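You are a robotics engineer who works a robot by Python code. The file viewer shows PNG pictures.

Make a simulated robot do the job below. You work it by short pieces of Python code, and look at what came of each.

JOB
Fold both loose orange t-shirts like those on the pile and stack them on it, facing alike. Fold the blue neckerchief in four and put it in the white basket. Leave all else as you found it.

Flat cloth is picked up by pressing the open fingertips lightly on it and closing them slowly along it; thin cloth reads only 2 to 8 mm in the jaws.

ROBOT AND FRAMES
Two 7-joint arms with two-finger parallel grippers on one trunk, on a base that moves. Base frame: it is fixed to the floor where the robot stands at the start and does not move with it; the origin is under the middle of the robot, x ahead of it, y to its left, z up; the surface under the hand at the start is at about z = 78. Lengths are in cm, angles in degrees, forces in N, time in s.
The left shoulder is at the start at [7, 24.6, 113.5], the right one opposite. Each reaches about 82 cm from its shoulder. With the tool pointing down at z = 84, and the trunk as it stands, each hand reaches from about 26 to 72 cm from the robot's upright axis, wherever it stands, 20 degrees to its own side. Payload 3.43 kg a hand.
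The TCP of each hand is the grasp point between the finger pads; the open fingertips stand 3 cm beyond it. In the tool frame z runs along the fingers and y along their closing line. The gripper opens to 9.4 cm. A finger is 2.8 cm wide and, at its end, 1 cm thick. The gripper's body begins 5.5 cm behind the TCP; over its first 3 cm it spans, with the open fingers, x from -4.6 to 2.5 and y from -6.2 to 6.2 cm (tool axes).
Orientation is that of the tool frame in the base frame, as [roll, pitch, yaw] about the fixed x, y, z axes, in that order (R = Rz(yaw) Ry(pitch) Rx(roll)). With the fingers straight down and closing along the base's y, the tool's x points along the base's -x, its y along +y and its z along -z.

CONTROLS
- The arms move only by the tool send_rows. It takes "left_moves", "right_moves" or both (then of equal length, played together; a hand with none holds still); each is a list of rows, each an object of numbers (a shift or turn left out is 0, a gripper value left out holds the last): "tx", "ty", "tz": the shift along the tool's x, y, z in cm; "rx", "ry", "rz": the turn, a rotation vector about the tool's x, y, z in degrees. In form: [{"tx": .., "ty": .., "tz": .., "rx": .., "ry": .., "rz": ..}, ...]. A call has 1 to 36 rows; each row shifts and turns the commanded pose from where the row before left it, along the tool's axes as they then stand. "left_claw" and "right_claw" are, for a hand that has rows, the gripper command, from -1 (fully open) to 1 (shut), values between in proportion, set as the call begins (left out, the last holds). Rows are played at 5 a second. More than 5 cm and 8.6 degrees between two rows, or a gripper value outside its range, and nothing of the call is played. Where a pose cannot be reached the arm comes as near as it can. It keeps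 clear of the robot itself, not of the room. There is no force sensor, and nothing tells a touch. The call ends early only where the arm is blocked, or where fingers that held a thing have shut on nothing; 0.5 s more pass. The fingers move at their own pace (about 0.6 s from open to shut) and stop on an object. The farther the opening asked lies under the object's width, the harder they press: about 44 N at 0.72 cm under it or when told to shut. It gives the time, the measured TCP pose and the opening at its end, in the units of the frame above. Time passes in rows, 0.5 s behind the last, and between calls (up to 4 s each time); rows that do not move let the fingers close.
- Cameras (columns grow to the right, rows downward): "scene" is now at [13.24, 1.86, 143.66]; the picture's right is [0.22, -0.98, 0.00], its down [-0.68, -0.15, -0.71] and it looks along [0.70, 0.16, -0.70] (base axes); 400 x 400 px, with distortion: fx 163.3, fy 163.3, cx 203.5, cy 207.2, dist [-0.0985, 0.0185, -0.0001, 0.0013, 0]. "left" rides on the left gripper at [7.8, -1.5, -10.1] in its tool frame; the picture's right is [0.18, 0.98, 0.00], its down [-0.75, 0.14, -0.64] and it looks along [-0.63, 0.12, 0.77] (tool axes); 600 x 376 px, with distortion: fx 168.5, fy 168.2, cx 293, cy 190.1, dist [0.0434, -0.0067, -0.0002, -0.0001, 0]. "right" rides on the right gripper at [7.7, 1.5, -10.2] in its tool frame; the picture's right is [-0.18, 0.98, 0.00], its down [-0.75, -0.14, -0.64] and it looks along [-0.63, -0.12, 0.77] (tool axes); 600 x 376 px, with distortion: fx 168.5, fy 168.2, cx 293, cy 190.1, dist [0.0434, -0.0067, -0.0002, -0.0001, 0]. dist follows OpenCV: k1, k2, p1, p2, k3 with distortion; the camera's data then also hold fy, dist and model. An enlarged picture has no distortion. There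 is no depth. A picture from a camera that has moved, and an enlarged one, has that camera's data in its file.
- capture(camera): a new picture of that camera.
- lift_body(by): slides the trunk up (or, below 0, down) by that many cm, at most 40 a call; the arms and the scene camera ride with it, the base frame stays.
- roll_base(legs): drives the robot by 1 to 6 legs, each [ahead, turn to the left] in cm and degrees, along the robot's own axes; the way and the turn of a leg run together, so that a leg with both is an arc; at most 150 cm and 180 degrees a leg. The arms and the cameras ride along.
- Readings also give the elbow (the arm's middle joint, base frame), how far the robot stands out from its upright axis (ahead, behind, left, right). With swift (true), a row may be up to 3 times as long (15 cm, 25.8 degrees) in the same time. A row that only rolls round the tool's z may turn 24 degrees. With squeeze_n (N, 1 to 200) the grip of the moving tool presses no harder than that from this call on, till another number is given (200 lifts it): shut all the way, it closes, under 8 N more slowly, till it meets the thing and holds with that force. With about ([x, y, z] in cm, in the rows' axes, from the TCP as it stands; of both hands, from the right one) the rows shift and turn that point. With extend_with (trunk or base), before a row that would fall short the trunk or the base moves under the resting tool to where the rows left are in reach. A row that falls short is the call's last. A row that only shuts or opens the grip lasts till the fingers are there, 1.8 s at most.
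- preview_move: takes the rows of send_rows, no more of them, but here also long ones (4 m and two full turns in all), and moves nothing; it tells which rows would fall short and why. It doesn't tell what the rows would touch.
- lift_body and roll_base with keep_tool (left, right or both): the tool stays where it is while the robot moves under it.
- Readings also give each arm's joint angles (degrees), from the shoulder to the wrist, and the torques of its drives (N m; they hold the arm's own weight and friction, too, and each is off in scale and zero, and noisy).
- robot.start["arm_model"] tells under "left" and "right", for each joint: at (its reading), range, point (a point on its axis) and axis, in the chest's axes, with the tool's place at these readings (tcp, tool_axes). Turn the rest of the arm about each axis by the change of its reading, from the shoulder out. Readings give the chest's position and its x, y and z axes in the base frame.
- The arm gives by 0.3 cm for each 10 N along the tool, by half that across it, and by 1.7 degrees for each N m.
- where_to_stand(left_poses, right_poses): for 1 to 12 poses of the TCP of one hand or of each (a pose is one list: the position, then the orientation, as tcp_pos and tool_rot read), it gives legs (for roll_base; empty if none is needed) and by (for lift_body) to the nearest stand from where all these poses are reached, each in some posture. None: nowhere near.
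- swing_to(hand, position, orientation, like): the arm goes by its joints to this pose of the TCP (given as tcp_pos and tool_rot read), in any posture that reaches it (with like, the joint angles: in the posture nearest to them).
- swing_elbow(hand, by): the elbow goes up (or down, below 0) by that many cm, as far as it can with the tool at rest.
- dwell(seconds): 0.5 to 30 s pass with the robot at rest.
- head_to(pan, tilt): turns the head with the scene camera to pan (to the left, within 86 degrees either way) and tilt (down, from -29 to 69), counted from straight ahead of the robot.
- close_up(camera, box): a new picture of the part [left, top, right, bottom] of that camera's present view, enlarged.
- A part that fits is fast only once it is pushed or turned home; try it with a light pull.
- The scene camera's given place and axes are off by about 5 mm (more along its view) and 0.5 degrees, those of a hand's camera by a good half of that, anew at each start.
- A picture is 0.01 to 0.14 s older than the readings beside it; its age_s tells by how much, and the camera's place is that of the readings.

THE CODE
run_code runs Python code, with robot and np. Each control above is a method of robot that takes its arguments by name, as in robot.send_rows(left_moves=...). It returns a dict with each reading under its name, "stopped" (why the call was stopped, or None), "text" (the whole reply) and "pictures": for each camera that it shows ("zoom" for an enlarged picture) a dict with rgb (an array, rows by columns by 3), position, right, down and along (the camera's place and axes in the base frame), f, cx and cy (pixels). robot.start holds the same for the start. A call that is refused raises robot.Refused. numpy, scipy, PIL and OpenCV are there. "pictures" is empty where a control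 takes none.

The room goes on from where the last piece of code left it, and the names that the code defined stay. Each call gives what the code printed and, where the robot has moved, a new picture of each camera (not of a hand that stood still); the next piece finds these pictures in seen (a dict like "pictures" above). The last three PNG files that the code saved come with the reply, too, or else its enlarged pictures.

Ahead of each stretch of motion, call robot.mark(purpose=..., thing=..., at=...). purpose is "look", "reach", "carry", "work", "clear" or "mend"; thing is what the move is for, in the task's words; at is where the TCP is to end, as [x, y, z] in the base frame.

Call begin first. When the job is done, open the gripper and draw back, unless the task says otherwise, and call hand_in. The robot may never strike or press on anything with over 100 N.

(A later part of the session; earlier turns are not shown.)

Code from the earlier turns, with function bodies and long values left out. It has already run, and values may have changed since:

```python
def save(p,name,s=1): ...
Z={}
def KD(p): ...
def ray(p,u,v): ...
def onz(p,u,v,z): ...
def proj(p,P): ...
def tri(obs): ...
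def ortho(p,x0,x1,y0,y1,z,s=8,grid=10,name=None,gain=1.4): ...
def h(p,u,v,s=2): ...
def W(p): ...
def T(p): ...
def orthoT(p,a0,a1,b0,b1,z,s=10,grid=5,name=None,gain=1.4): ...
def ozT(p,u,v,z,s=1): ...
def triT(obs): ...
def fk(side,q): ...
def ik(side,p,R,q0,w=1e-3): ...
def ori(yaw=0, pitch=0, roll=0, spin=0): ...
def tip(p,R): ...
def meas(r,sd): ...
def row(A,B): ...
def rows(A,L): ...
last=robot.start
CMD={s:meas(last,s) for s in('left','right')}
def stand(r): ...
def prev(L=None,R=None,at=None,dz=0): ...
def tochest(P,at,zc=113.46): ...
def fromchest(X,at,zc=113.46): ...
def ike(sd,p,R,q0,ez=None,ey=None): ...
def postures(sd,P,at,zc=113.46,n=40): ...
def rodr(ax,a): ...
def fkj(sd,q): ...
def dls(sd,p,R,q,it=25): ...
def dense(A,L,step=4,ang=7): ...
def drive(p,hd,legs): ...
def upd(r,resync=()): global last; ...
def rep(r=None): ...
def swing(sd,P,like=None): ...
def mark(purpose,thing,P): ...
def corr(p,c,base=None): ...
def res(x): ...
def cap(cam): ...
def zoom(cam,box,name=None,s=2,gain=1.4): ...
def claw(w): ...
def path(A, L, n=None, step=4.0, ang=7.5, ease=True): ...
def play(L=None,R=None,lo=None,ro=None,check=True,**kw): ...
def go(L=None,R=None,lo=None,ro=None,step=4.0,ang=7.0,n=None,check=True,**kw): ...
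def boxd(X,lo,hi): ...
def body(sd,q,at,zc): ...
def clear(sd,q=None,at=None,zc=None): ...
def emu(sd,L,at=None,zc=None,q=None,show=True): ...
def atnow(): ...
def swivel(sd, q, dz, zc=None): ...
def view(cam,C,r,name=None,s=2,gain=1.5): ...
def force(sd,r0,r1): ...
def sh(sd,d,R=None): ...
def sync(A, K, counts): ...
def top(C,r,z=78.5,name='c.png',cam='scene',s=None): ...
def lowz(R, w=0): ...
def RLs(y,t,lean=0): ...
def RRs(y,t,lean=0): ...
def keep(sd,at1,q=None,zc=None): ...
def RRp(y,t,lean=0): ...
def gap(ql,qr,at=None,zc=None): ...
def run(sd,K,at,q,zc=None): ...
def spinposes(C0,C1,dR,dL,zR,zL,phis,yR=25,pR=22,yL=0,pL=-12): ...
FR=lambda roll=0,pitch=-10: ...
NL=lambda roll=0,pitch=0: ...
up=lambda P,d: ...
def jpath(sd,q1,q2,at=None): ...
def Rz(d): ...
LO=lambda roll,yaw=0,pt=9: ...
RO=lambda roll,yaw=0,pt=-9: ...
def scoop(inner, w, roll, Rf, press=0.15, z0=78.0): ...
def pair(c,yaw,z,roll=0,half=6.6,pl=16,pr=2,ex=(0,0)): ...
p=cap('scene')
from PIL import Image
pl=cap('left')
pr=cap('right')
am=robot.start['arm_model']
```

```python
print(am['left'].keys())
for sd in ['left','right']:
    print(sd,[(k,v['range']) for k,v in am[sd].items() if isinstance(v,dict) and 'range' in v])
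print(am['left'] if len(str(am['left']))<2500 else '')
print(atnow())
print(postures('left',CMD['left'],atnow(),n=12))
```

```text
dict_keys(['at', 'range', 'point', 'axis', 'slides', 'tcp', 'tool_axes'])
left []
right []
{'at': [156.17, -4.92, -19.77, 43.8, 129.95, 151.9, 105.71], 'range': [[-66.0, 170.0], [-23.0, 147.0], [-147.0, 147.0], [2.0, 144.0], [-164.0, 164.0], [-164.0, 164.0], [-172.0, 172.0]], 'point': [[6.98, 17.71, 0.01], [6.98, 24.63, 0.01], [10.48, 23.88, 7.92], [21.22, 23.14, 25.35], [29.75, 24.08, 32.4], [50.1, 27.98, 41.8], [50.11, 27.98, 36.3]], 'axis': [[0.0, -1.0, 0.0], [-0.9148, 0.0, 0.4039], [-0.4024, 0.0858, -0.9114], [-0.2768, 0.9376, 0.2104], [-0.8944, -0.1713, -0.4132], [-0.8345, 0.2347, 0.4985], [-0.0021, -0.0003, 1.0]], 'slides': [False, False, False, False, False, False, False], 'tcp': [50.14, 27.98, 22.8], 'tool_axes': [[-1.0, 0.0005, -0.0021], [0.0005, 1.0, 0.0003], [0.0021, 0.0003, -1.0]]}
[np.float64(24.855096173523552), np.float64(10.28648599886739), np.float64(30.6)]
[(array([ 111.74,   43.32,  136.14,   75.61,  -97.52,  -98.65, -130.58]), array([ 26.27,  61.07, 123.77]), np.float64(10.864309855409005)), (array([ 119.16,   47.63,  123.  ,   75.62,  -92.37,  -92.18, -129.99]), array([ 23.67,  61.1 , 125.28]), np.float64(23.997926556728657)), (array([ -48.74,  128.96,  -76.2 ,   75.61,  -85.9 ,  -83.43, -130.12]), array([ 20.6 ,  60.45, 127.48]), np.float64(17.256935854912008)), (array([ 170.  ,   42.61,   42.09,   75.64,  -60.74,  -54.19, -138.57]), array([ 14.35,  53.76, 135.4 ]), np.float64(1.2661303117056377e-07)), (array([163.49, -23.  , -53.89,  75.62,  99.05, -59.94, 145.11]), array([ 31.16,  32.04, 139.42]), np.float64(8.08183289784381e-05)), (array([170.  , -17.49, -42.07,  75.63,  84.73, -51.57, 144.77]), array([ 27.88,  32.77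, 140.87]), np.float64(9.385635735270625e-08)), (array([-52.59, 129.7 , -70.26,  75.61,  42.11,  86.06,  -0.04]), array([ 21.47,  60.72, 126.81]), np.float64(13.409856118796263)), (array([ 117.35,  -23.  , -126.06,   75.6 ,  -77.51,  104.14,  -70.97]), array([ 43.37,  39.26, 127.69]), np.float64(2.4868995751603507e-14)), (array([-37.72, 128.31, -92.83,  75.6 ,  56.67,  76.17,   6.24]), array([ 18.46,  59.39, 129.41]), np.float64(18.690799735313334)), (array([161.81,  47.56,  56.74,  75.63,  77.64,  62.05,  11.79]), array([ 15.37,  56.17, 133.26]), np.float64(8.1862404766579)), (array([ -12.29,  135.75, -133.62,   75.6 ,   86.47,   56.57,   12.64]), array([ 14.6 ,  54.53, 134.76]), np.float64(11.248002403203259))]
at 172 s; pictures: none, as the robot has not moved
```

```python
at1=[1.,9.,0.]
def show(sd,P,at,n=16,k=3,zc=113.46):
    ps=postures(sd,P,at,zc=zc,n=n)
    ps=sorted(ps,key=lambda t:-t[2])[:k]
    for q,e,m in ps: print('    ',np.round(q),np.round(e),round(float(m)))
for z,pitch in [(116,0),(120,20),(126,30)]:
    for spin in [180,100,40,-20,-100]:
        P=tip([40,10,z],ori(-40,pitch,0,spin))
        x=P[1][:,0]
        print(z,pitch,spin,'cam bearing',round(np.degrees(np.arctan2(x[1],x[0]))))
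        show('left',P,at1,k=2)
```

```text
116 0 180 cam bearing -40
     [121.  21.  97.  95.  73. 132.  -8.] [ 32.  41. 128.] 32
     [119.  20.  99.  95.  70. 134.  -9.] [ 32.  41. 128.] 30
116 0 100 cam bearing 40
     [125.  21.  92.  95.  80. 127.  73.] [ 31.  41. 130.] 37
     [123.  21.  95.  95.  76. 130.  72.] [ 32.  41. 129.] 34
116 0 40 cam bearing 100
     [131.  21.  86.  95.  88. 121. 134.] [ 29.  41. 132.] 38
     [113.  19. 105.  95.  60. 142. 128.] [ 34.  40. 125.] 22
116 0 -20 cam bearing 160
     [ 138.   20.   78.   95.   -7. -114.   88.] [ 27.  41. 134.] 32
     [168.   4.  45.  95.  17. -95.  54.] [ 16.  34. 141.] 2
116 0 -100 cam bearing -120
     [ 150.   16.   65.   95.   -1. -104.  156.] [ 23.  39. 138.] 16
     [ 149.   17.   66.   95.   -2. -105.  157.] [ 24.  39. 137.] 15
120 20 180 cam bearing -40
     [127.  31.  99. 107.  80. 111.   6.] [ 29.  46. 130.] 37
     [ 142.   32.   84.  107.  -24.  -98. -114.] [ 25.  46. 134.] 28
120 20 100 cam bearing 41
     [ 134.   32.   92.  107.  -26. -104.  -28.] [ 27.  46. 132.] 36
     [ 138.   32.   87.  107.  -25. -101.  -31.] [ 25.  46. 133.] 32
120 20 40 cam bearing 98
     [ 119.   29.  108.  107.  -28. -120.   46.] [ 31.  45. 127.] 37
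     [ 120.   30.  107.  107.  -28. -118.   44.] [ 31.  46. 127.] 37
120 20 -20 cam bearing 161
     [ 129.   31.   98.  107.  -27. -110.   97.] [ 28.  46. 130.] 37
     [ 133.   32.   93.  107.  -26. -105.   93.] [ 27.  46. 132.] 37
120 20 -100 cam bearing -121
     [130.  31.  96. 107.  84. 108. -74.] [ 28.  46. 131.] 37
     [135.  32.  91. 107.  89. 104. -73.] [ 26.  46. 132.] 35
126 30 180 cam bearing -40
     [124.  32. 111. 105.  72. 115.   5.] [ 29.  46. 129.] 36
     [ 122.   31.  113.  105.  -32. -118.  -96.] [ 30.  46. 128.] 34
126 30 100 cam bearing 41
     [ 133.   34.  102.  105.  -30. -107.  -25.] [ 26.  47. 131.] 37
     [159.  32.  72. 105. -19. -86. -46.] [ 18.  47. 137.] 11
126 30 40 cam bearing 96
     [137.  34.  96. 105.  87. 103. 147.] [ 25.  48. 133.] 25
     [142.  35.  91. 105.  93.  99. 147.] [ 24.  48. 134.] 25
126 30 -20 cam bearing 163
     [142.  35.  91. 105. -27. -99.  88.] [ 24.  48. 134.] 28
     [ 144.   35.   89.  105.   94.   97. -153.] [ 23.  48. 134.] 19
126 30 -100 cam bearing -121
     [104.  20. 134. 105.  32. 149. -94.] [ 35.  41. 122.] 13
     [149.  34.  84. 105. -24. -93. 162.] [ 21.  48. 135.] 10
at 172 s; pictures: none, as the robot has not moved
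```

```python
def show(sd,P,at,n=24,k=4,zc=113.46,emin=None):
    ps=postures(sd,P,at,zc=zc,n=n)
    if emin is not None: ps=[p for p in ps if p[1][1]>=emin]
    ps=sorted(ps,key=lambda t:-t[2])[:k]
    for q,e,m in ps: print('    ',np.round(q),np.round(e),round(float(m)))
for yaw,pitch in [(60,80),(60,60),(35,70)]:
    for spin in [0,180]:
        P=tip([39,8,103],ori(yaw,pitch,0,spin))
        print('approach',yaw,pitch,spin)
        show('right',P,at1,n=40,emin=-29)
for yaw in [-90,90]:
    for a,z,pt,at_ in [(42,118,30,at1),(50,88,20,at1),(98,81,30,[25,9,0])]:
        R=ori(0,pt,0,0)@Rz(-yaw) if False else ori(0,pt,0,-yaw)
        P=tip([a,-10,z],R)
        print('hold cam',np.round(R[:,0],1),a,z)
        show('right',P,at_,n=30,emin=-29,k=3)
```

```text
approach 60 80 0
approach 60 80 180
approach 60 60 0
approach 60 60 180
approach 35 70 0
approach 35 70 180
hold cam [-0.  1. -0.] 42 118
hold cam [-0.  1. -0.] 50 88
     [151.  -7.   7. 123.  -2.  -9. 107.] [ 25. -12. 137.] 16
     [151.  -8.   7. 123.  -0.  -9. 105.] [ 25. -11. 137.] 15
     [152. -23.   1. 123.  71. -18.  47.] [ 23.  -4. 136.] 0
hold cam [-0.  1. -0.] 98 81
     [ 76.  27.  90.  61.  45.  64. -65.] [ 58. -26. 107.] 50
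     [ 84.  26.  77.  61.  55.  58. -60.] [ 59. -26. 110.] 49
     [ 92.  23.  60.  61.  70.  50. -55.] [ 60. -25. 113.] 46
hold cam [-0. -1. -0.] 42 118
hold cam [-0. -1. -0.] 50 88
     [147.  13.  16. 123. -69. -24. -10.] [ 26. -21. 136.] 21
     [150.  -1.  10. 123. -41. -12. -37.] [ 25. -15. 137.] 20
     [150.  -4.   8. 123. 153.   9. 121.] [ 25. -13. 137.] 11
hold cam [-0. -1. -0.] 98 81
     [ 80.  27.  83.  61.  50.  61. 118.] [ 59. -26. 108.] 50
     [ 83.  26.  78.  61. -94. -59. -29.] [ 59. -26. 109.] 49
     [  70.   26.  102.   61. -106.  -69.  -31.] [ 58. -26. 105.] 45
at 172 s; pictures: none, as the robot has not moved
```

```python
at0=[0,0,0]
def show2(sd,P,at,n=40,zc=113.46,k=8):
    ps=postures(sd,P,at,zc=zc,n=n)
    ps=[p for p in ps if p[2]>4]
    ps=sorted(ps,key=lambda t:t[1][2])
    if len(ps)>k: ps=[ps[i] for i in np.linspace(0,len(ps)-1,k).astype(int)]
    for q,e,m in ps: print('    ',np.round(q),np.round(e),round(float(m)))
for x,z in [(42,103),(50,103),(50,125)]:
  for yaw,pitch in [(60,80),(30,80)]:
    P=tip([x,-2,z],ori(yaw,pitch,0,180))
    print('approach',x,z,yaw,pitch)
    show2('right',P,at0,k=5)
```

```text
approach 42 103 60 80
approach 42 103 30 80
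approach 50 103 60 80
     [ 78.  64.  90. 128.  39.   7.  37.] [ 22. -49. 110.] 16
     [ 94.  63.  73. 128. 159.  -6. -72.] [ 23. -49. 114.] 5
     [106.  61.  61. 128. -57.  10. 141.] [ 23. -49. 117.] 16
     [125.  52.  40. 128. 116. -22.  -8.] [ 24. -46. 123.] 16
     [147.  12.  12. 128. 134. -65.  28.] [ 25. -30. 136.] 16
approach 50 103 30 80
     [ 29.  40. 132. 139. -18.  65.  31.] [ 20. -42.  94.] 5
     [ 76.  53.  89. 139. -22.  66.  67.] [ 26. -46. 109.] 5
     [108.  47.  59. 139. -24.  68.  89.] [ 28. -44. 119.] 5
     [114.  44.  54. 139. -25.  69.  94.] [ 28. -43. 121.] 5
     [124.  38.  45. 139. -25.  70. 105.] [ 28. -41. 125.] 5
approach 50 125 60 80
     [ 70.  48. 140. 122.  69.  56.  -4.] [ 27. -45. 108.] 7
     [  80.   54.  129.  121.  -79.  -46. -156.] [ 26. -47. 112.] 16
     [107.  61.  99. 122.  93.  30.   2.] [ 23. -48. 119.] 22
     [125.  60.  80. 122. 105.  21.  -1.] [ 21. -48. 123.] 22
     [162.  47.  38. 122.  46. -12.  90.] [ 16. -44. 133.] 8
approach 50 125 30 80
     [ 67.  29. 142. 132.   4.  98.  13.] [ 32. -37. 105.] 5
     [ 112.   51.  100.  132. -114.  -68.  -89.] [ 26. -45. 122.] 12
     [ 131.   51.   81.  132. -116.  -59.  -84.] [ 23. -45. 127.] 12
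     [ -43.  130. -104.  132. -116.  -56.  -82.] [ 22. -45. 128.] 12
     [ 165.   40.   49.  132. -125.  -39.  -66.] [ 15. -41. 136.] 5
at 172 s; pictures: none, as the robot has not moved
```

```python
at1=[10.,11.5,0.]
for zc in [128.5,136.5]:
    print('=== zc',zc)
    for pitch in [20,35]:
        P=tip([60,23,144],ori(-15,pitch,0,-15))
        x=P[1][:,0]; print('left',pitch,'cam bearing',round(np.degrees(np.arctan2(x[1],x[0]))))
        show2('left',P,at1,zc=zc,k=4,n=24)
    for yaw,pitch in [(60,80),(40,80)]:
      for spin in [180,0]:
        P=tip([60,22,128],ori(yaw,pitch,0,spin))
        print('right',yaw,pitch,spin)
        show2('right',P,at1,zc=zc,k=6,n=30)
```

```text
=== zc 128.5
left 20 cam bearing -179
     [ 127.   29.  102.   79.  -21. -140.  109.] [ 38.  48. 145.] 24
     [ 130.   30.   98.   79.  -21. -136.  106.] [ 37.  48. 146.] 28
     [ 130.   30.   98.   79.  -21. -136.  106.] [ 37.  48. 146.] 28
     [ 137.   30.   87.   79.  -20. -127.   98.] [ 35.  48. 148.] 33
left 35 cam bearing -177
     [ -55.  142.  -75.   95.  -41. -122.  103.] [ 37.  52. 143.] 5
     [ 129.   39.  101.   95.  -40. -118.  101.] [ 36.  52. 144.] 41
     [ -31.  142. -104.   95.   83.  100. -154.] [ 30.  52. 149.] 5
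     [163.  33.  58.  95. -27. -87.  77.] [ 26.  50. 152.] 7
right 60 80 180
     [  42.   14.  142.  121. -117.  -67. -156.] [ 38. -18. 109.] 5
     [ 69.  35. 116. 121.  35.  42.  23.] [ 41. -27. 121.] 23
     [  79.   38.  107.  121. -127.  -36. -128.] [ 41. -29. 125.] 23
     [ 91.  40.  95. 121.  30.  30.  49.] [ 41. -29. 129.] 23
     [120.  36.  66. 121.  -4.  21. 106.] [ 39. -28. 140.] 23
     [146.  18.  42. 121. 148. -32.   4.] [ 34. -20. 151.] 16
right 60 80 0
     [  67.   34.  118.  121.   35.   44. -160.] [ 41. -27. 120.] 12
     [  79.   38.  106.  121.   34.   36. -146.] [ 41. -29. 125.] 23
     [110.  38.  76. 121.  12.  22. -97.] [ 40. -29. 136.] 23
     [132.  30.  55. 121. -27.  23. -43.] [ 38. -25. 145.] 23
     [142.  23.  46. 121. -43.  28. -21.] [ 36. -22. 149.] 23
     [ 164.   -9.   26.  121.  148.  -56. -136.] [ 27.  -8. 155.] 6
right 40 80 180
     [ 69.  26. 113. 126.  -4.  73.  38.] [ 43. -23. 120.] 18
     [ 81.  29. 104. 126.  -1.  69.  50.] [ 43. -25. 125.] 18
     [115.  29.  75. 126.   2.  59.  84.] [ 41. -25. 139.] 18
     [121.  27.  70. 126.   2.  57.  91.] [ 41. -24. 141.] 18
     [125.  26.  67. 126.   2.  56.  96.] [ 40. -23. 143.] 18
     [ 136.   21.   58.  126. -151.  -53.  -42.] [ 38. -21. 148.] 13
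right 40 80 0
     [  85.   30.  100.  126. -143.  -68.   92.] [ 43. -25. 127.] 18
     [ 102.   31.   86.  126.    2.   63. -109.] [ 43. -25. 134.] 18
     [ 120.   28.   71.  126. -147.  -58.  121.] [ 41. -24. 141.] 17
     [ 129.   24.   64.  126. -149.  -55.  129.] [ 39. -23. 145.] 15
     [144.  15.  52. 126.  -1.  50. -58.] [ 35. -18. 151.] 18
     [165.  -5.  39. 126. -12.  47. -18.] [ 27.  -9. 156.] 5
=== zc 136.5
left 20 cam bearing -179
     [ 129.   37.   89.   94.   70.  117. -160.] [ 36.  51. 152.] 12
     [ 130.   37.   88.   94.  -31. -117.   98.] [ 36.  51. 152.] 40
     [ 148.   34.   65.   94.   94.  100. -157.] [ 32.  50. 158.] 15
left 35 cam bearing -177
     [ 102.   40.  121.  109.   36.  129. -160.] [ 40.  53. 143.] 12
     [ 122.   45.   99.  109.   60.  109. -149.] [ 36.  55. 149.] 23
     [136.  46.  83. 109. -48. -97.  95.] [ 33.  55. 152.] 34
     [161.  38.  55. 109. -39. -76.  80.] [ 27.  52. 159.] 9
right 60 80 180
     [  37.   23.  134.  120. -125.  -49. -160.] [ 35. -23. 116.] 12
     [  73.   39.   98.  120. -149.  -28. -118.] [ 40. -29. 130.] 15
     [  75.   39.   97.  120. -151.  -28. -115.] [ 41. -29. 131.] 13
     [ 98.  38.  74. 120. -12.  25.  94.] [ 41. -29. 139.] 24
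     [117.  30.  56. 120. 160. -30. -36.] [ 41. -26. 147.] 4
     [131.  19.  42. 120. -49.  40. 151.] [ 40. -21. 153.] 21
right 60 80 0
     [  57.   35.  115.  120. -135.  -35.   41.] [ 39. -28. 124.] 24
     [  74.   39.   97.  120.   16.   28. -131.] [ 40. -29. 130.] 24
     [  84.   40.   88.  120.    6.   25. -113.] [ 41. -29. 134.] 24
     [107.  35.  65. 120. -24.  26. -69.] [ 41. -28. 143.] 24
     [114.  32.  59. 120. -32.  29. -57.] [ 41. -26. 146.] 24
     [117.  30.  56. 120. -36.  30. -51.] [ 41. -26. 147.] 24
right 40 80 180
     [ 21.   4. 136. 125. -16.  68.  -3.] [ 29. -13. 110.] 11
     [ 49.  25. 115. 125. -15.  66.  34.] [ 39. -23. 120.] 19
     [  83.   31.   87.  125. -160.  -64.  -78.] [ 43. -25. 133.] 4
     [106.  26.  68. 125. -15.  63.  90.] [ 43. -24. 143.] 19
     [110.  25.  66. 125. -15.  63.  94.] [ 43. -23. 144.] 19
     [130.  12.  50. 125. -16.  63. 120.] [ 40. -17. 154.] 19
right 40 80 0
     [  72.   31.   97.  125.  -15.   65. -123.] [ 42. -25. 128.] 19
     [  73.   31.   96.  125.  -15.   65. -122.] [ 42. -25. 129.] 19
     [107.  26.  68. 125. -15.  63. -89.] [ 43. -24. 143.] 19
     [122.  19.  56. 125. -16.  63. -72.] [ 42. -20. 150.] 19
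     [135.   9.  47. 125. -17.  63. -54.] [ 39. -15. 155.] 19
     [156. -16.  36. 125. -18.  63. -18.] [ 30.  -4. 161.] 7
at 172 s; pictures: none, as the robot has not moved
```

```python
def relP(x,y,z,yaw,pitch,roll=0,spin=0,at=None):
    at=atnow() if at is None else at
    c,s=np.cos(np.radians(at[2])),np.sin(np.radians(at[2]))
    return tip([at[0]+c*x-s*y,at[1]+s*x+c*y,z],ori(yaw+at[2],pitch,roll,spin))
for (x,y,z,yaw,pt) in [(42,-1,119,50,70),(44,-4,118,50,70),(43,-2,121,50,75)]:
    print(x,y,z,yaw,pt)
    show2('right',relP(x,y,z,yaw,pt,0,180,at0),at0,k=8,n=60)
print(last['right_joint angles'])
```

```text
42 -1 119 50 70
44 -4 118 50 70
43 -2 121 50 75
[157.3, 32.8, 45.8, 143.8, -38.8, -69.2, 49.4]
at 172 s; pictures: none, as the robot has not moved
```

```python
for (x,y,z,yaw,pt) in [(46,-1,132,55,72),(54,12,128,55,75)]:
    print(x,y,z,yaw,pt)
    show2('right',relP(x,y,z,yaw,pt,0,180,at0),at0,k=10,n=80,zc=128.5)
P=relP(46,-1,117,55,72,0,180)
ps=[p for p in postures('right',P,atnow(),n=80) if p[2]>4 and p[0][0]>125]
q0=np.array(last['right_joint angles'])
ps.sort(key=lambda p:np.abs(p[0]-q0).max())
for q,e,m in ps[:6]: print(np.round(q),np.round(e),round(m))
jpath('right',q0,ps[0][0])
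```

```text
46 -1 132 55 72
     [  61.   49.  140.  135.  -95.  -65. -137.] [ 26. -45. 121.] 7
     [  81.   59.  120.  135.  -96.  -50. -135.] [ 24. -48. 127.] 9
     [ 97.  62. 104. 135.  62.  42.  24.] [ 23. -49. 131.] 9
     [110.  63.  91. 135.  65.  36.  29.] [ 22. -49. 134.] 9
     [ 120.   63.   81.  135.  -98.  -31. -132.] [ 21. -49. 136.] 9
     [ -49.  119. -110.  135. -100.  -26. -130.] [ 20. -49. 138.] 9
     [ -39.  121. -121.  135. -102.  -20. -127.] [ 19. -48. 141.] 9
     [ -24.  128. -135.  135. -114.  -10. -114.] [ 17. -46. 145.] 9
     [164.  46.  36. 135.   7.   4. 122.] [ 15. -44. 148.] 6
     [166.  44.  35. 135. -18.   4. 147.] [ 15. -44. 149.] 4
54 12 128 55 75
     [ 53.  14. 136. 112.  23.  68.  -4.] [ 31. -29. 113.] 11
     [ 59.  19. 130. 112.  27.  63.   4.] [ 32. -32. 115.] 17
     [  77.   29.  111.  112. -121.  -48. -130.] [ 33. -36. 124.] 32
     [ 90.  32.  98. 112.  36.  39.  39.] [ 33. -37. 129.] 32
     [107.  32.  81. 112.  32.  29.  61.] [ 32. -37. 136.] 32
     [ 118.   30.   70.  112. -145.  -23.  -87.] [ 31. -36. 140.] 19
     [126.  26.  62. 112.  11.  20. 102.] [ 30. -35. 143.] 32
     [131.  24.  58. 112.   2.  19. 116.] [ 29. -34. 145.] 32
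     [145.  13.  43. 112. 156. -23.  -2.] [ 25. -29. 151.] 8
     [ 157.   -4.   31.  112.  -54.   36. -164.] [ 20. -21. 154.] 8
[163.  47.  38. 135.  28.   5. 100.] [ 61. -20. 133.] 7
[164.  46.  36. 135.   3.   4. 127.] [ 60. -20. 134.] 6
[161.  48.  39. 135.  39.   5.  88.] [ 61. -20. 132.] 9
[164.  46.  36. 135.   1.   4. 129.] [ 60. -20. 134.] 6
[160.  49.  40. 135.  46.   6.  79.] [ 62. -21. 132.] 9
[159.  50.  41. 135.  53.   7.  71.] [ 62. -21. 131.] 9
    [57.8 14.1 97. ] [ 0.1  -0.09 -0.99] {'shelf': 14.8, 'wall': 16.7, 'table': 26.1}
    [53.7 17.5 98.1] [-0.03  0.18 -0.98] {'shelf': 16.2, 'wall': 15.4, 'table': 27.0}
    [ 51.3  22.  101.1] [-0.07  0.45 -0.89] {'shelf': 15.2, 'wall': 14.2, 'table': 27.9}
    [ 51.4  26.5 105.3] [-0.01  0.68 -0.74] {'shelf': 14.0, 'wall': 13.1, 'table': 29.6}
    [ 54.1  30.3 110. ] [ 0.14  0.81 -0.56] {'shelf': 12.9, 'wall': 11.9, 'table': 29.6}
    [ 58.9  32.5 114.3] [ 0.34  0.85 -0.41] {'shelf': 9.9, 'wall': 10.8, 'table': 29.6}
    [ 65.   32.8 117.2] [ 0.55  0.78 -0.31] {'shelf': 6.6, 'wall': 9.7, 'table': 29.6}
at 172 s; pictures: none, as the robot has not moved
```

```python
def best(sd,P,at,zc,n=30,hi=True):
    ps=[p for p in postures(sd,P,at,zc=zc,n=n) if p[2]>5 and ((p[0][0]>100) if hi else (0<p[0][0]<100))]
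    if not ps: return None
    ps.sort(key=lambda p:-p[1][1] if sd=='right' else p[1][1])
    q,e,m=ps[0]; return np.round(q),np.round(e),round(m)
for zc in [135.5]:
  for (x,y) in [(52,17),(54,14)]:
    for yaw,pt in [(60,75),(45,70),(45,60)]:
        g=relP(x,y,129,yaw,pt,0,180,at0)
        pre=(g[0]-13*g[1][:,2],g[1])
        print(zc,x,y,yaw,pt,'\n   pre',best('right',pre,at0,zc),'\n   grasp',best('right',g,at0,zc))
```

```text
135.5 52 17 60 75 
   pre (array([142.,  36.,  46., 133., -27.,  22., 138.]), array([ 24., -40., 154.]), 11) 
   grasp (array([144.,  -4.,  38., 108., 152., -37.,  16.]), array([ 26., -21., 157.]), 12)
135.5 52 17 45 70 
   pre (array([ 163.,   14.,   47.,  136., -157.,  -35.,  -24.]), array([ 17., -29., 162.]), 7) 
   grasp (array([146.,  -5.,  45., 110.,  -0.,  34., 144.]), array([ 25., -20., 158.]), 18)
135.5 52 17 45 60 
   pre (array([ 162.,   18.,   52.,  128., -114.,  -22.,  -74.]), array([ 17., -31., 162.]), 8) 
   grasp (array([156., -13.,  41., 106.,   3.,  14., 163.]), array([ 20., -16., 160.]), 9)
135.5 54 14 60 75 
   pre (array([151.,  32.,  34., 131., 135., -25.,   4.]), array([ 21., -39., 157.]), 13) 
   grasp (array([147.,  -7.,  30., 108., 144., -43.,  32.]), array([ 25., -20., 158.]), 16)
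135.5 54 14 45 70 
   pre (array([ 155.,   27.,   47.,  137., -154.,  -34.,  -43.]), array([ 20., -36., 159.]), 7) 
   grasp (array([ 132.,   11.,   53.,  111., -155.,  -34.,  -47.]), array([ 30., -28., 154.]), 9)
135.5 54 14 45 60 
   pre (array([ 162.,   23.,   48.,  128., -114.,  -18.,  -81.]), array([ 18., -34., 161.]), 8) 
   grasp (array([147.,  -1.,  44., 107.,  23.,  15., 128.]), array([ 24., -22., 159.]), 22)
at 172 s; pictures: none, as the robot has not moved
```

```python
g=relP(52,17,129,48,72,0,180,at0); pre=(g[0]-13*g[1][:,2],g[1])
tp=pre[0]+3*pre[1][:,2]; print('pre tip rel',tp)
PRE=relP(tp[0],tp[1],tp[2],48,72,0,180)
ps=[p for p in postures('right',PRE,atnow(),zc=135.5,n=120) if p[2]>5 and p[0][0]>125 and p[0][5]>0]
ps.sort(key=lambda p:p[0][0])
for q,e,m in ps[::max(1,len(ps)//8)]:
    c,s=np.cos(np.radians(30.6)),np.sin(np.radians(30.6)); d=e[:2]-np.array(atnow()[:2])
    print(np.round(q),np.round([c*d[0]+s*d[1],-s*d[0]+c*d[1],e[2]]),round(m))
```

```text
pre tip rel [ 43.73   7.81 133.02]
[129.  36.  67. 137.  15.  46.  88.] [ 27. -40. 150.] 7
[129.  36.  67. 137.  15.  46.  89.] [ 27. -39. 150.] 7
[136.  34.  62. 137.  13.  44.  97.] [ 26. -38. 153.] 7
[140.  31.  58. 137.  11.  42. 103.] [ 25. -38. 154.] 7
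[142.  30.  57. 137.  10.  41. 107.] [ 24. -37. 155.] 7
at 172 s; pictures: none, as the robot has not moved
```

```python
mark('reach','second orange t-shirt (its shoulder)',PRE)
r=robot.lift_body(by=22,keep_tool='left'); upd(r,['right']); rep()
zc=last['chest position'][2]
res=ike('right',*tochest(PRE,atnow(),zc),np.array([155,22,48,137,0,38,128.]))
print(res)
```

```text
l tip [ 59.98  72.02 148.92] d [-0.02  0.02 -0.07] ang 0.3 op 0.27 q [113.  67. 110. 101.  40.  76.  16.] elb [ 16.  63. 132.] tq [14.98, -2.44, 6.55, -1.33]
r tip [ 58.03  13.92 109.45] d [0. 0. 0.] ang 0.0 op 5.97 q [157.  33.  46. 144. -39. -70.  49.] elb [ 61. -14. 149.] tq [7.38, -1.24, 3.37, -5.48]
t 174.3 stand (array([24.86, 10.29]), np.float64(30.6)) zc 125.98 out [62.0, 27.0, 57.0, 46.0] stopped None
(array([165.54,  27.21,  51.96, 131.03,  35.05,  20.68, 109.95]), np.float64(6.0914251522350134e-05))
at 174 s; pictures: scene, right
```

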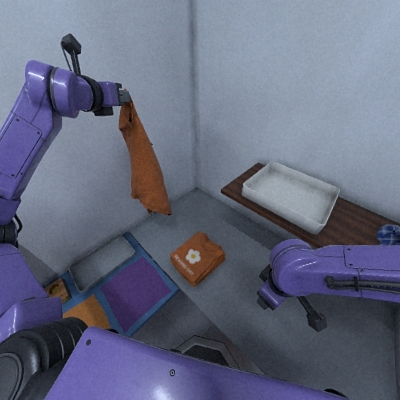

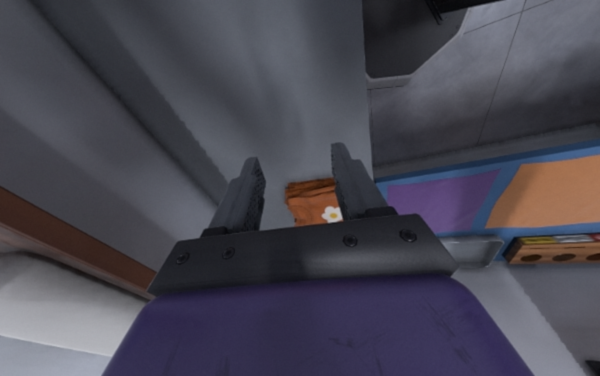

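```python
print(r['text'][:1500])
```

```text
t: 174.3
left_tcp_pos: [62.96, 65.63, 149.55]
left_tool_rot: [-178.9, -77.9, 26.3]
left_opening: 0.27
left_joint angles: [113.1, 67.3, 109.9, 101.1, 40.2, 76.2, 15.7]
left_joint torques: [14.98, -2.44, 6.55, -1.33, -0.41, -0.78, -0.02]
left_elbow: [20.9, 61.6, 132.3]
right_tcp_pos: [58.56, 9.33, 112.42]
right_tool_rot: [-172.1, -0.2, -104.4]
right_opening: 5.97
right_joint angles: [157.4, 33.1, 45.9, 143.7, -38.6, -69.6, 49.3]
right_joint torques: [7.38, -1.24, 3.37, -5.48, -0.29, 0.07, -0.03]
right_elbow: [59.4, -18.5, 148.7]
right hand out of reach, approached as far as the arm can: row 1
trunk travel left (down, up): [-84.0, 0.0]
robot x, y, heading: [25.6, 8.26, 26.0]
stands out: [62.0, 27.0, 57.0, 46.0]
chest position: [25.69, 8.04, 125.98]
chest axes: [[0.8986, 0.4388, -0.0002], [-0.4388, 0.8986, -0.0001], [0.0002, 0.0002, 1.0]]
head pan, tilt: [12.7, 44.4]
at 174 s; pictures: none, as the robot has not moved
```

```python
zc=125.98
for (x,y,z,yaw,pt) in [(51,22,148,-85,70),(51,22,148,-100,75),(51,16,148,-100,75)]:
    print('left',x,y,yaw,pt); 
    ps=[p for p in postures('left',relP(x,y,z,yaw,pt,0,180,at0),at0,zc=zc,n=50) if p[2]>5 and p[0][5]>0 and p[0][0]>0]
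    ps.sort(key=lambda p:p[0][0])
    for q,e,m in ps[::max(1,len(ps)//3)]: print('   ',np.round(q),np.round(e),round(m))
for (x,y) in [(51,18)]:
    for yaw,pt in [(80,80),(65,80),(50,80)]:
        g=relP(x,y,131,yaw,pt,0,180,at0)
        pre=(g[0]-13*g[1][:,2],g[1])
        print(x,y,yaw,pt,'\n   pre hi',best('right',pre,at0,zc,60),'\n   pre lo',best('right',pre,at0,zc,60,False),'\n   grasp hi',best('right',g,at0,zc,40),'\n   grasp lo',best('right',g,at0,zc,40,False))
```

```text
left 51 22 -85 70
    [ 94.  48. 142.  70.  93. 117. -75.] [ 28.  45. 130.] 5
    [110.  55. 113.  70. 115. 107. -78.] [ 24.  47. 134.] 34
    [136.  56.  72.  70. 139. 101. -88.] [ 20.  47. 139.] 25
    [147.  53.  55.  70. 150. 100. -93.] [ 19.  46. 141.] 14
left 51 22 -100 75
    [110.  47. 109.  55. 117. 125. -99.] [ 27.  44. 134.] 38
    [ 112.   47.  106.   55.  119.  124. -100.] [ 27.  44. 135.] 40
    [ 125.   48.   80.   55.  136.  122. -107.] [ 25.  44. 138.] 28
left 51 16 -100 75
    [ 99.  40. 131.  62. 106. 117. -86.] [ 30.  42. 131.] 16
    [102.  42. 123.  62. 113. 115. -87.] [ 29.  42. 132.] 24
    [126.  46.  79.  62. 144. 109. -99.] [ 25.  43. 139.] 20
51 18 80 80 
   pre hi (array([164.,   8.,  19., 111., 104., -66.,  75.]), array([ 18., -27., 153.]), 6) 
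   pre lo (array([ 67.,  36., 135., 111.,  88.,  55., -32.]), array([ 31., -40., 118.]), 12) 
   grasp hi (array([ 154.,   -8.,   29.,   96.,  -96.,   57., -140.]), array([ 22., -19., 150.]), 15) 
   grasp lo (array([ 60.,   4., 140.,  96.,  57.,  65., -33.]), array([ 33., -25., 113.]), 7)
51 18 65 80 
   pre hi (array([163.,  29.,  38., 127., 115., -23.,  35.]), array([ 17., -37., 150.]), 7) 
   pre lo (array([ 63.,  34., 138., 127.,  50.,  60.,   3.]), array([ 30., -39., 116.]), 9) 
   grasp hi (array([ 159.,   -5.,   36.,  105.,  -67.,   39., -153.]), array([ 20., -20., 152.]), 11) 
   grasp lo (array([  54.,    0.,  140.,  105., -115.,  -69., -157.]), array([ 32., -23., 111.]), 7)
51 18 50 80 
   pre hi (array([ 155.,   33.,   58.,  136., -149.,  -33.,  -50.]), array([ 19., -39., 148.]), 8) 
   pre lo (array([ 59.,  19., 137., 136.,   9.,  88.,  11.]), array([ 32., -32., 113.]), 8) 
   grasp hi (array([151.,   5.,  52., 110.,  -4.,  30., 144.]), array([ 23., -25., 150.]), 19) 
   grasp lo (array([ 47., -10., 140., 110.,  -5.,  81.,  -9.]), array([ 29., -18., 108.]), 7)
at 174 s; pictures: none, as the robot has not moved
```

```python
g=relP(51,18,130,76,82,0,180,at0); pre=(g[0]-13*g[1][:,2],g[1]); tp=pre[0]+3*pre[1][:,2]; print(tp)
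PRE=relP(tp[0],tp[1],tp[2],76,82,0,180)
for seed in ([158,20,22,113,95,-55,80.],[162,12,20,113,100,-60,75.]):
    q,e=ike('right',*tochest(PRE,atnow(),zc),np.array(seed)); print(np.round(q),e, clear('right',q,[10,10.3,0],zc),clear('right',q,[24.9,10.3,0],zc))
qPRE=q
jpath('right',np.array(last['right_joint angles']),qPRE)
```

```text
[ 47.89   5.51 131.81]
[161.  18.  26. 117. 102. -51.  61.] 1.7887314960690026e-05 {'shelf': 20.8, 'wall': 7.9, 'table': 42.0} {'shelf': 12.4, 'wall': 7.9, 'table': 42.0}
[163.  12.  22. 117. 108. -58.  63.] 1.1884799748842362e-06 {'shelf': 20.8, 'wall': 10.6, 'table': 42.0} {'shelf': 12.4, 'wall': 10.6, 'table': 42.0}
    [ 57.9  14.1 109.5] [ 0.1  -0.09 -0.99] {'shelf': 14.3, 'wall': 16.5, 'table': 38.6}
    [ 53.   14.  109.9] [-0.21  0.03 -0.98] {'shelf': 15.4, 'wall': 17.7, 'table': 38.7}
    [ 49.1  17.1 112.3] [-0.41  0.25 -0.88] {'shelf': 17.0, 'wall': 19.0, 'table': 39.2}
    [ 47.7  22.6 116.2] [-0.45  0.53 -0.72] {'shelf': 16.6, 'wall': 20.2, 'table': 40.8}
    [ 49.7  29.3 120.9] [-0.33  0.78 -0.53] {'shelf': 15.4, 'wall': 21.4, 'table': 42.0}
    [ 55.2  35.4 126.2] [-0.08  0.94 -0.33] {'shelf': 14.6, 'wall': 22.6, 'table': 42.0}
    [ 63.3  39.4 131.8] [ 0.24  0.96 -0.14] {'shelf': 13.6, 'wall': 22.6, 'table': 42.0}
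at 174 s; pictures: none, as the robot has not moved
```

```python
mark('reach','second orange t-shirt (its shoulder)',PRE)
swing('right',PRE,like=list(map(float,qPRE))); rep()
print(clear('right',np.array(last['right_joint angles']),[24.9,10.3,0],zc))
if clear('right',np.array(last['right_joint angles']),[24.9,10.3,0],zc)['wall']>4:
    mark('carry','second orange t-shirt',relP(tp[0],tp[1],tp[2],76,82,0,180,[10,10.3,0]))
    r=robot.roll_base(legs=[[0,-30.6],[-15,0]],keep_tool='left'); upd(r,['left','right']); rep(); print(r['text'][-600:])
```

```text
l tip [ 59.97  72.03 148.98] d [-0.03  0.03 -0.01] ang 0.2 op 0.27 q [113.  67. 110. 101.  40.  76.  16.] elb [ 16.  63. 132.] tq [14.73, -2.37, 6.32, -0.67]
r tip [ 63.32  39.51 131.8 ] d [0. 0. 0.] ang 0.0 op 5.97 q [163.  12.  22. 117. 108. -57.  63.] elb [ 55.  -6. 152.] tq [10.84, 1.07, 2.3, -7.61]
t 177.8 stand (array([24.86, 10.29]), np.float64(30.6)) zc 125.94 out [62.0, 27.0, 57.0, 36.0] stopped None
{'shelf': 12.4, 'wall': 10.7, 'table': 42.0}
l tip [ 59.85  72.04 149.02] d [0. 0. 0.] ang 0.0 op 0.27 q [118.  89. 110.  99.  27.  87.   6.] elb [ 20.  64. 129.] tq [8.49, -5.07, 5.96, 0.82]
r tip [ 57.8   15.74 131.81] d [0. 0. 0.] ang 0.0 op 5.97 q [163.  12.  22. 117. 108. -57.  63.] elb [ 28. -20. 153.] tq [10.99, 1.5, 2.04, -7.57]
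t 185.9 stand (array([10.1, 10.4]), np.float64(-0.09999999999999964)) zc 126.03 out [52.0, 27.0, 63.0, 36.0] stopped None
6, 0.82, -0.47, -0.75, 0.03]
left_elbow: [24.6, 61.8, 128.6]
right_tcp_pos: [57.91, 8.25, 132.24]
right_tool_rot: [-180.0, -81.8, 71.0]
right_opening: 5.97
right_joint angles: [163.3, 12.2, 22.4, 117.1, 108.0, -56.8, 62.8]
right_joint torques: [10.99, 1.5, 2.04, -7.57, 0.44, -0.29, -0.08]
right_elbow: [26.0, -21.8, 152.6]
trunk travel left (down, up): [-84.0, 0.0]
robot x, y, heading: [10.9, 9.56, -4.7]
stands out: [52.0, 27.0, 63.0, 36.0]
chest position: [10.66, 9.3, 126.03]
chest axes: [[0.9966, -0.0824, 0.0002], [0.0824, 0.9966, -0.0003], [-0.0002, 0.0003, 1.0]]
head pan, tilt: [12.7, 44.4]
at 186 s; pictures: scene, right
```

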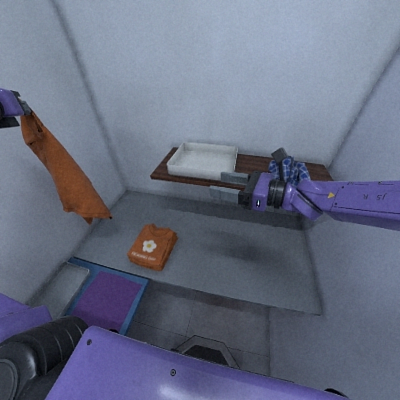

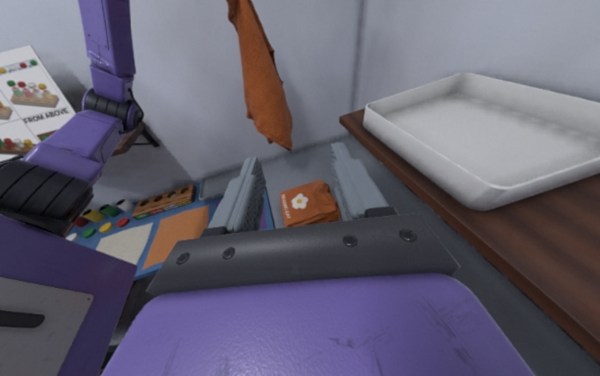

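```python
Z['a']=zoom('right',[180,0,340,160],'a.png',s=2,gain=1.6)
Z['b']=zoom('scene',[0,95,135,230],'b.png',s=2,gain=1.7)
print(Z['a']['rgb'].shape,Z['b']['rgb'].shape)
```

```text
(377, 600, 3) (400, 400, 3)
at 186 s; pictures: a.png, b.png
```

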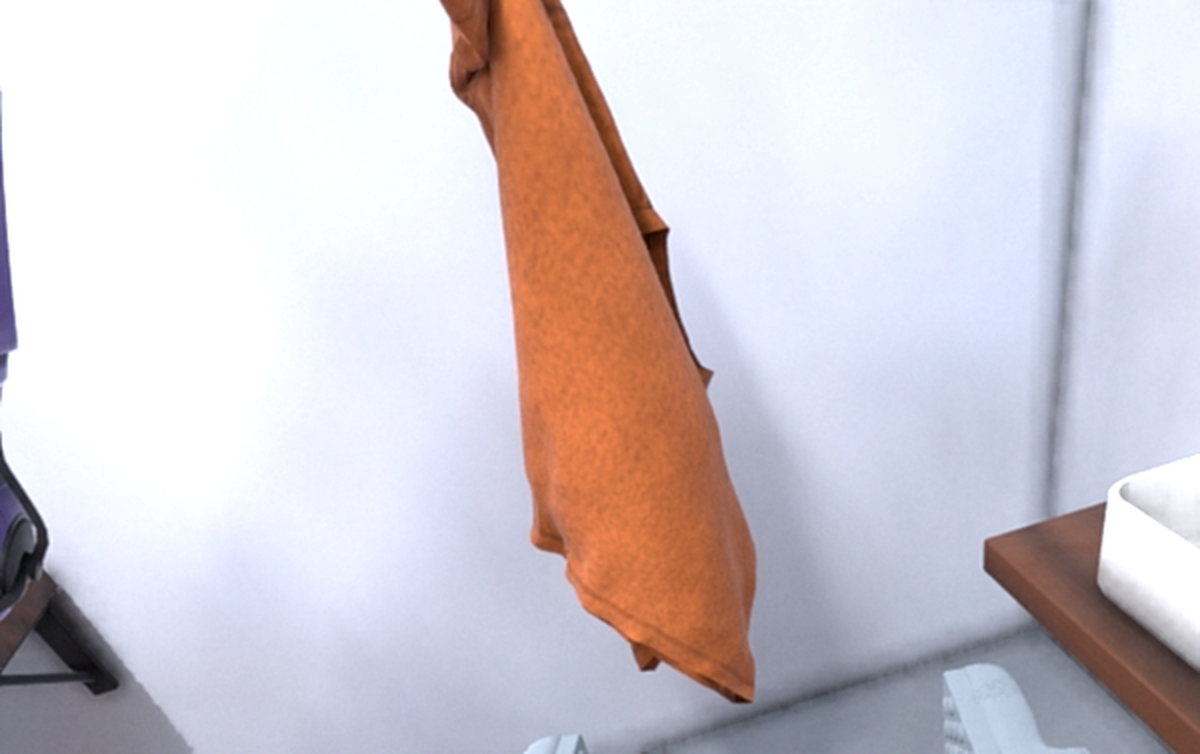

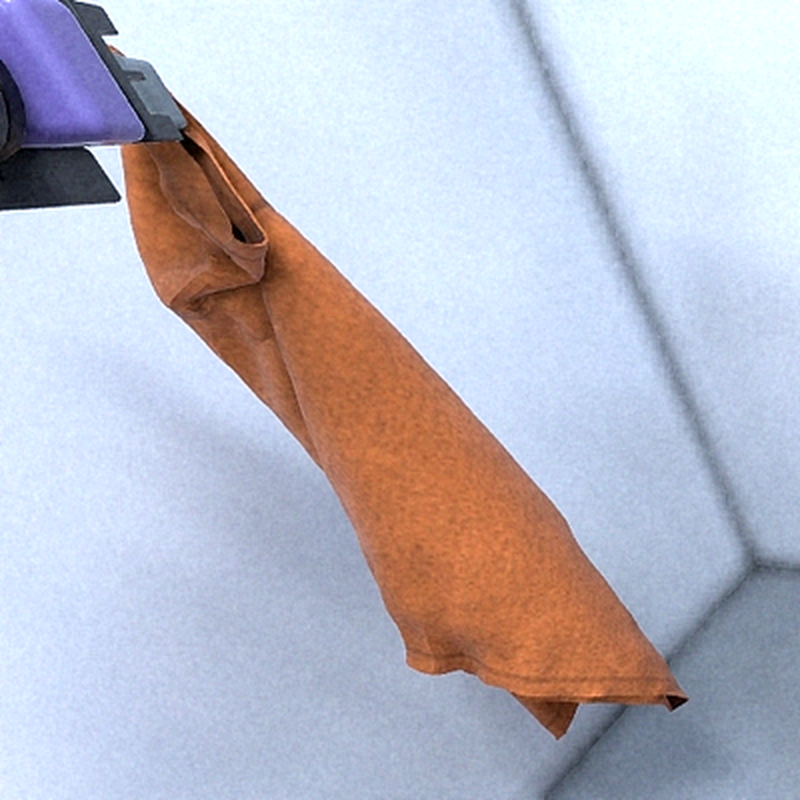

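```python
KL=[tip([62,52,149],ori(-30,77,0,180)),tip([61,32,148],ori(-92,76,0,180))]
res=emu('left',KL)
print(type(res))
```

```text
l [ 62.  52. 149.] [118.  86. 110.  93.  97.  74. -36.] elb [ 21.  64. 129.] err 0.0 {'shelf': 39.2, 'wall': 65.0, 'table': 42.0}
   l [ 61.  32. 148.] [110.  54. 108.  67. 125. 108. -87.] elb [ 35.  57. 134.] err 0.0 {'shelf': 31.5, 'wall': 65.0, 'table': 42.0}
<class 'numpy.ndarray'>
at 186 s; pictures: none, as the robot has not moved
```

```python
mark('carry','second orange t-shirt',KL[-1])
go(KL,None,step=3.0,ang=7.5); rep()
Z['a']=zoom('right',[130,0,470,213],'a.png',s=2,gain=1.5)
Z['b']=zoom('scene',[90,80,230,240],'b.png',s=2,gain=1.7)
```

```text
l tip [ 61.1   31.91 148.05] d [ 0.11 -0.09  0.03] ang 0.4 op 0.27 q [111.  54. 108.  66. 125. 109. -88.] elb [ 35.  56. 134.] tq [17.97, -1.59, 6.09, 1.73]
r tip [ 57.89  15.7  131.78] d [ 0.09 -0.04 -0.03] ang 0.0 op 5.97 q [163.  12.  22. 117. 108. -57.  63.] elb [ 28. -20. 152.] tq [10.77, 1.81, 2.1, -7.61]
t 190.9 stand (array([10.11, 10.4 ]), np.float64(-0.09999999999999964)) zc 125.95 out [57.0, 27.0, 53.0, 36.0] stopped None
at 192 s; pictures: scene, left, a.png, b.png
```

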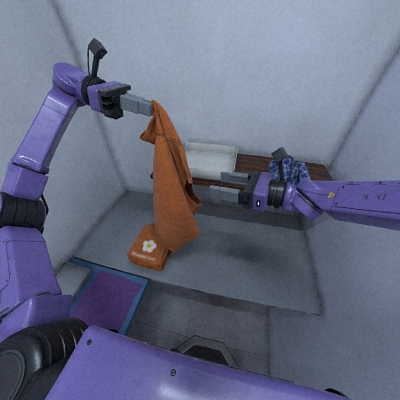

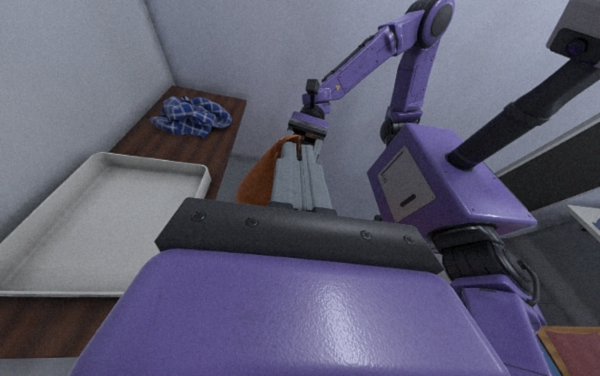

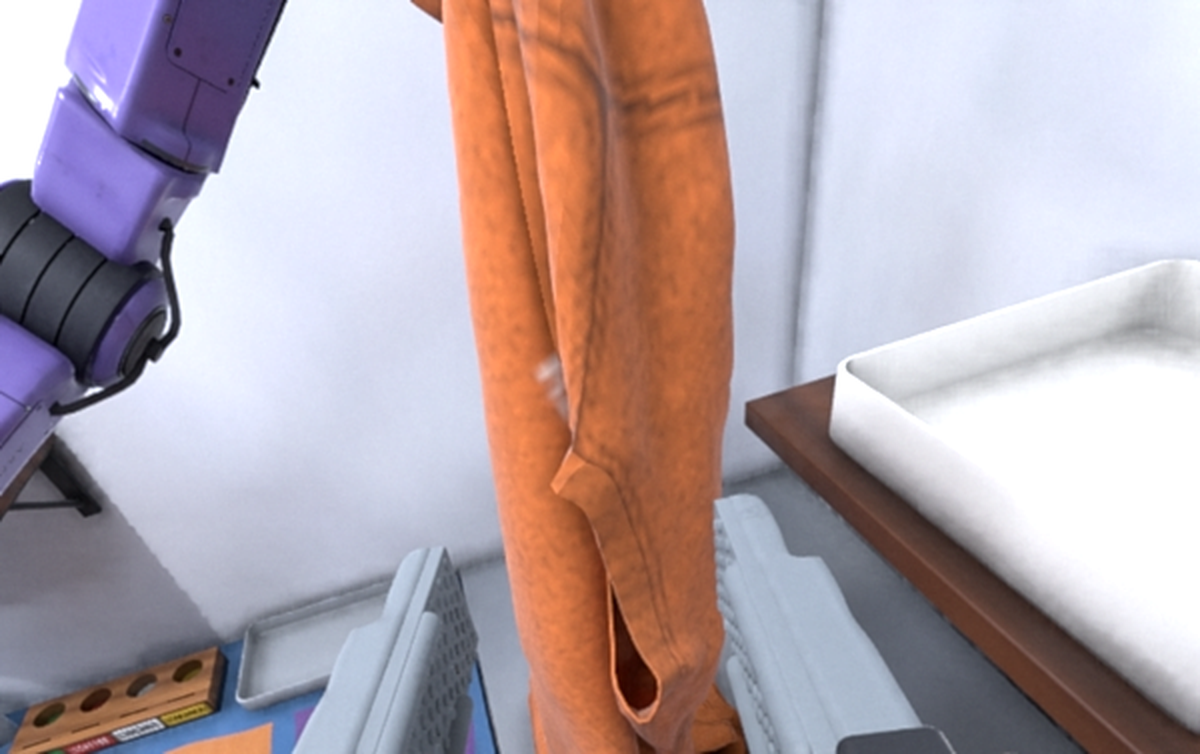

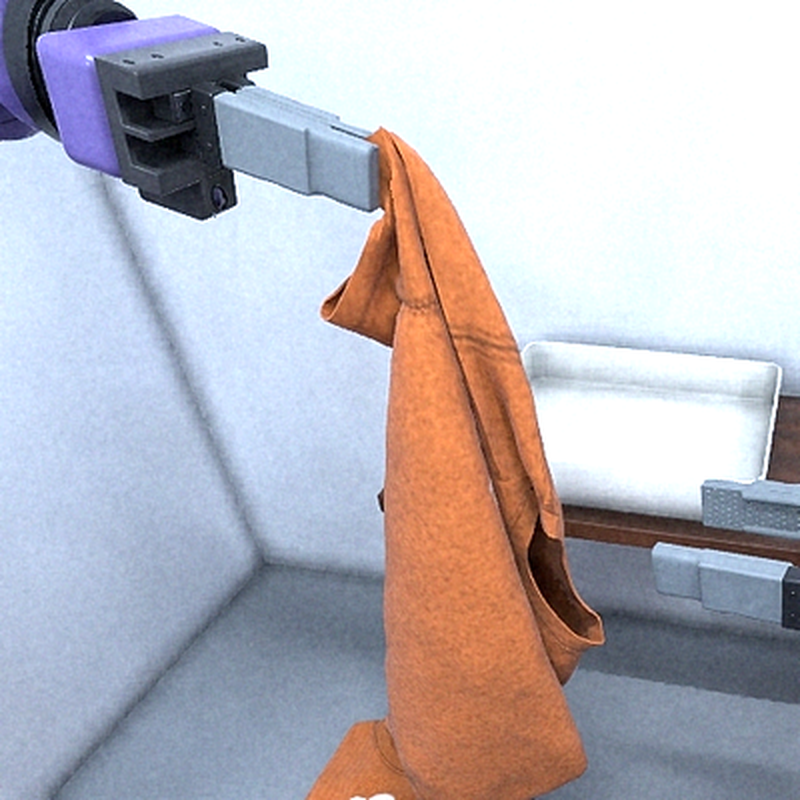

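```python
Z['c']=zoom('scene',[160,128,210,212],'c.png',s=2,gain=1.7)
Z['a']=zoom('right',[200,0,400,215],'a.png',s=2,gain=1.4)
```

```text
at 195 s; pictures: c.png, a.png
```

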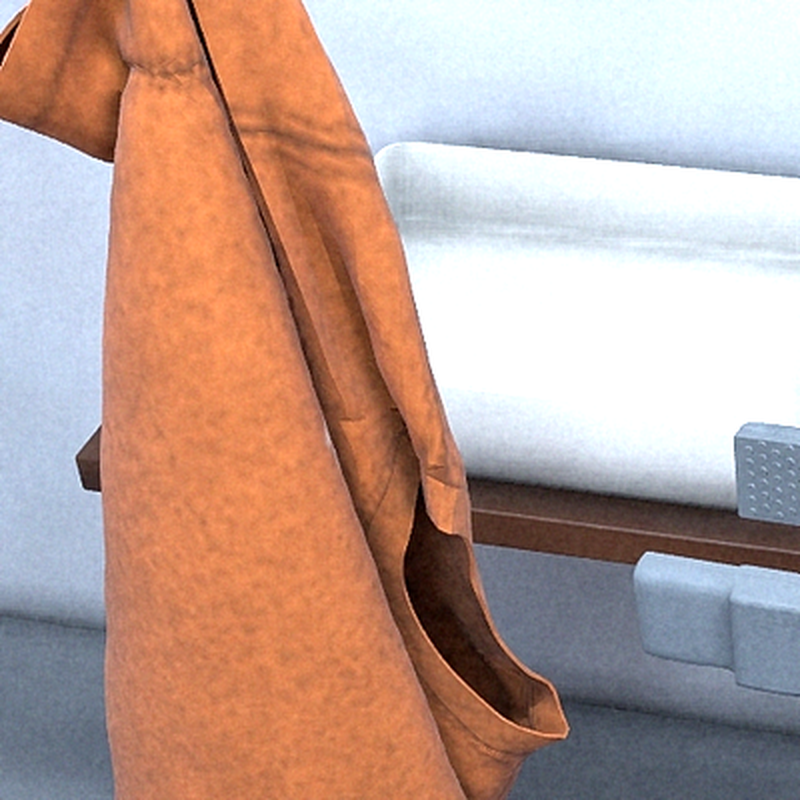

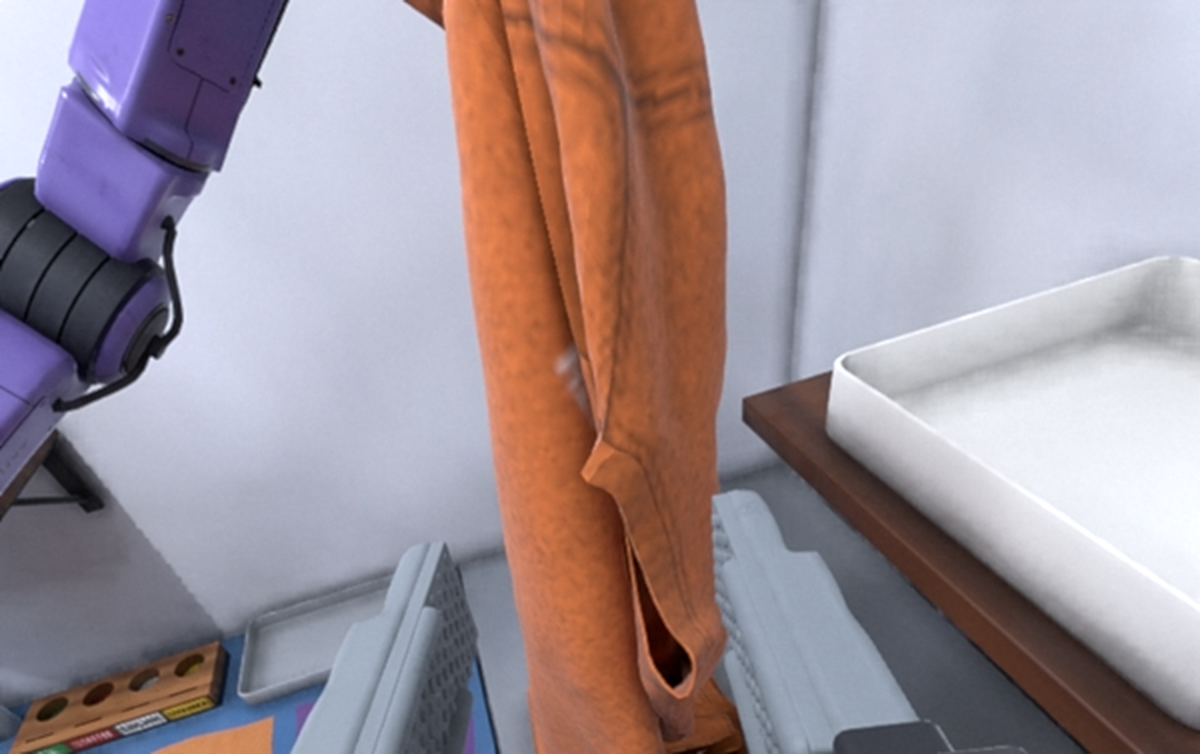

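```python
for nm,(s_,r_) in dict(shoulder=((372,157),(628,100)),neckseam=((460,480),(602,437)),collar=((465,538),(583,475)),far=((567,737),(682,698))).items():
    print(nm,triT([h(Z['c'],*s_),h(Z['a'],*r_)]))
Z['c2']=zoom('scene',[160,128,210,212],'c.png',s=2,gain=1.7)
Z['a2']=zoom('right',[200,0,400,215],'a.png',s=2,gain=1.4)
```

```text
shoulder (array([ 63.75,  26.55, 138.84]), [0.08, 0.08])
neckseam (array([ 60.68,  23.57, 130.56]), [0.21, 0.21])
collar (array([ 59.64,  23.26, 129.37]), [0.41, 0.41])
far (array([ 61.78,  20.47, 118.99]), [0.16, 0.16])
at 195 s; pictures: c.png, a.png
```

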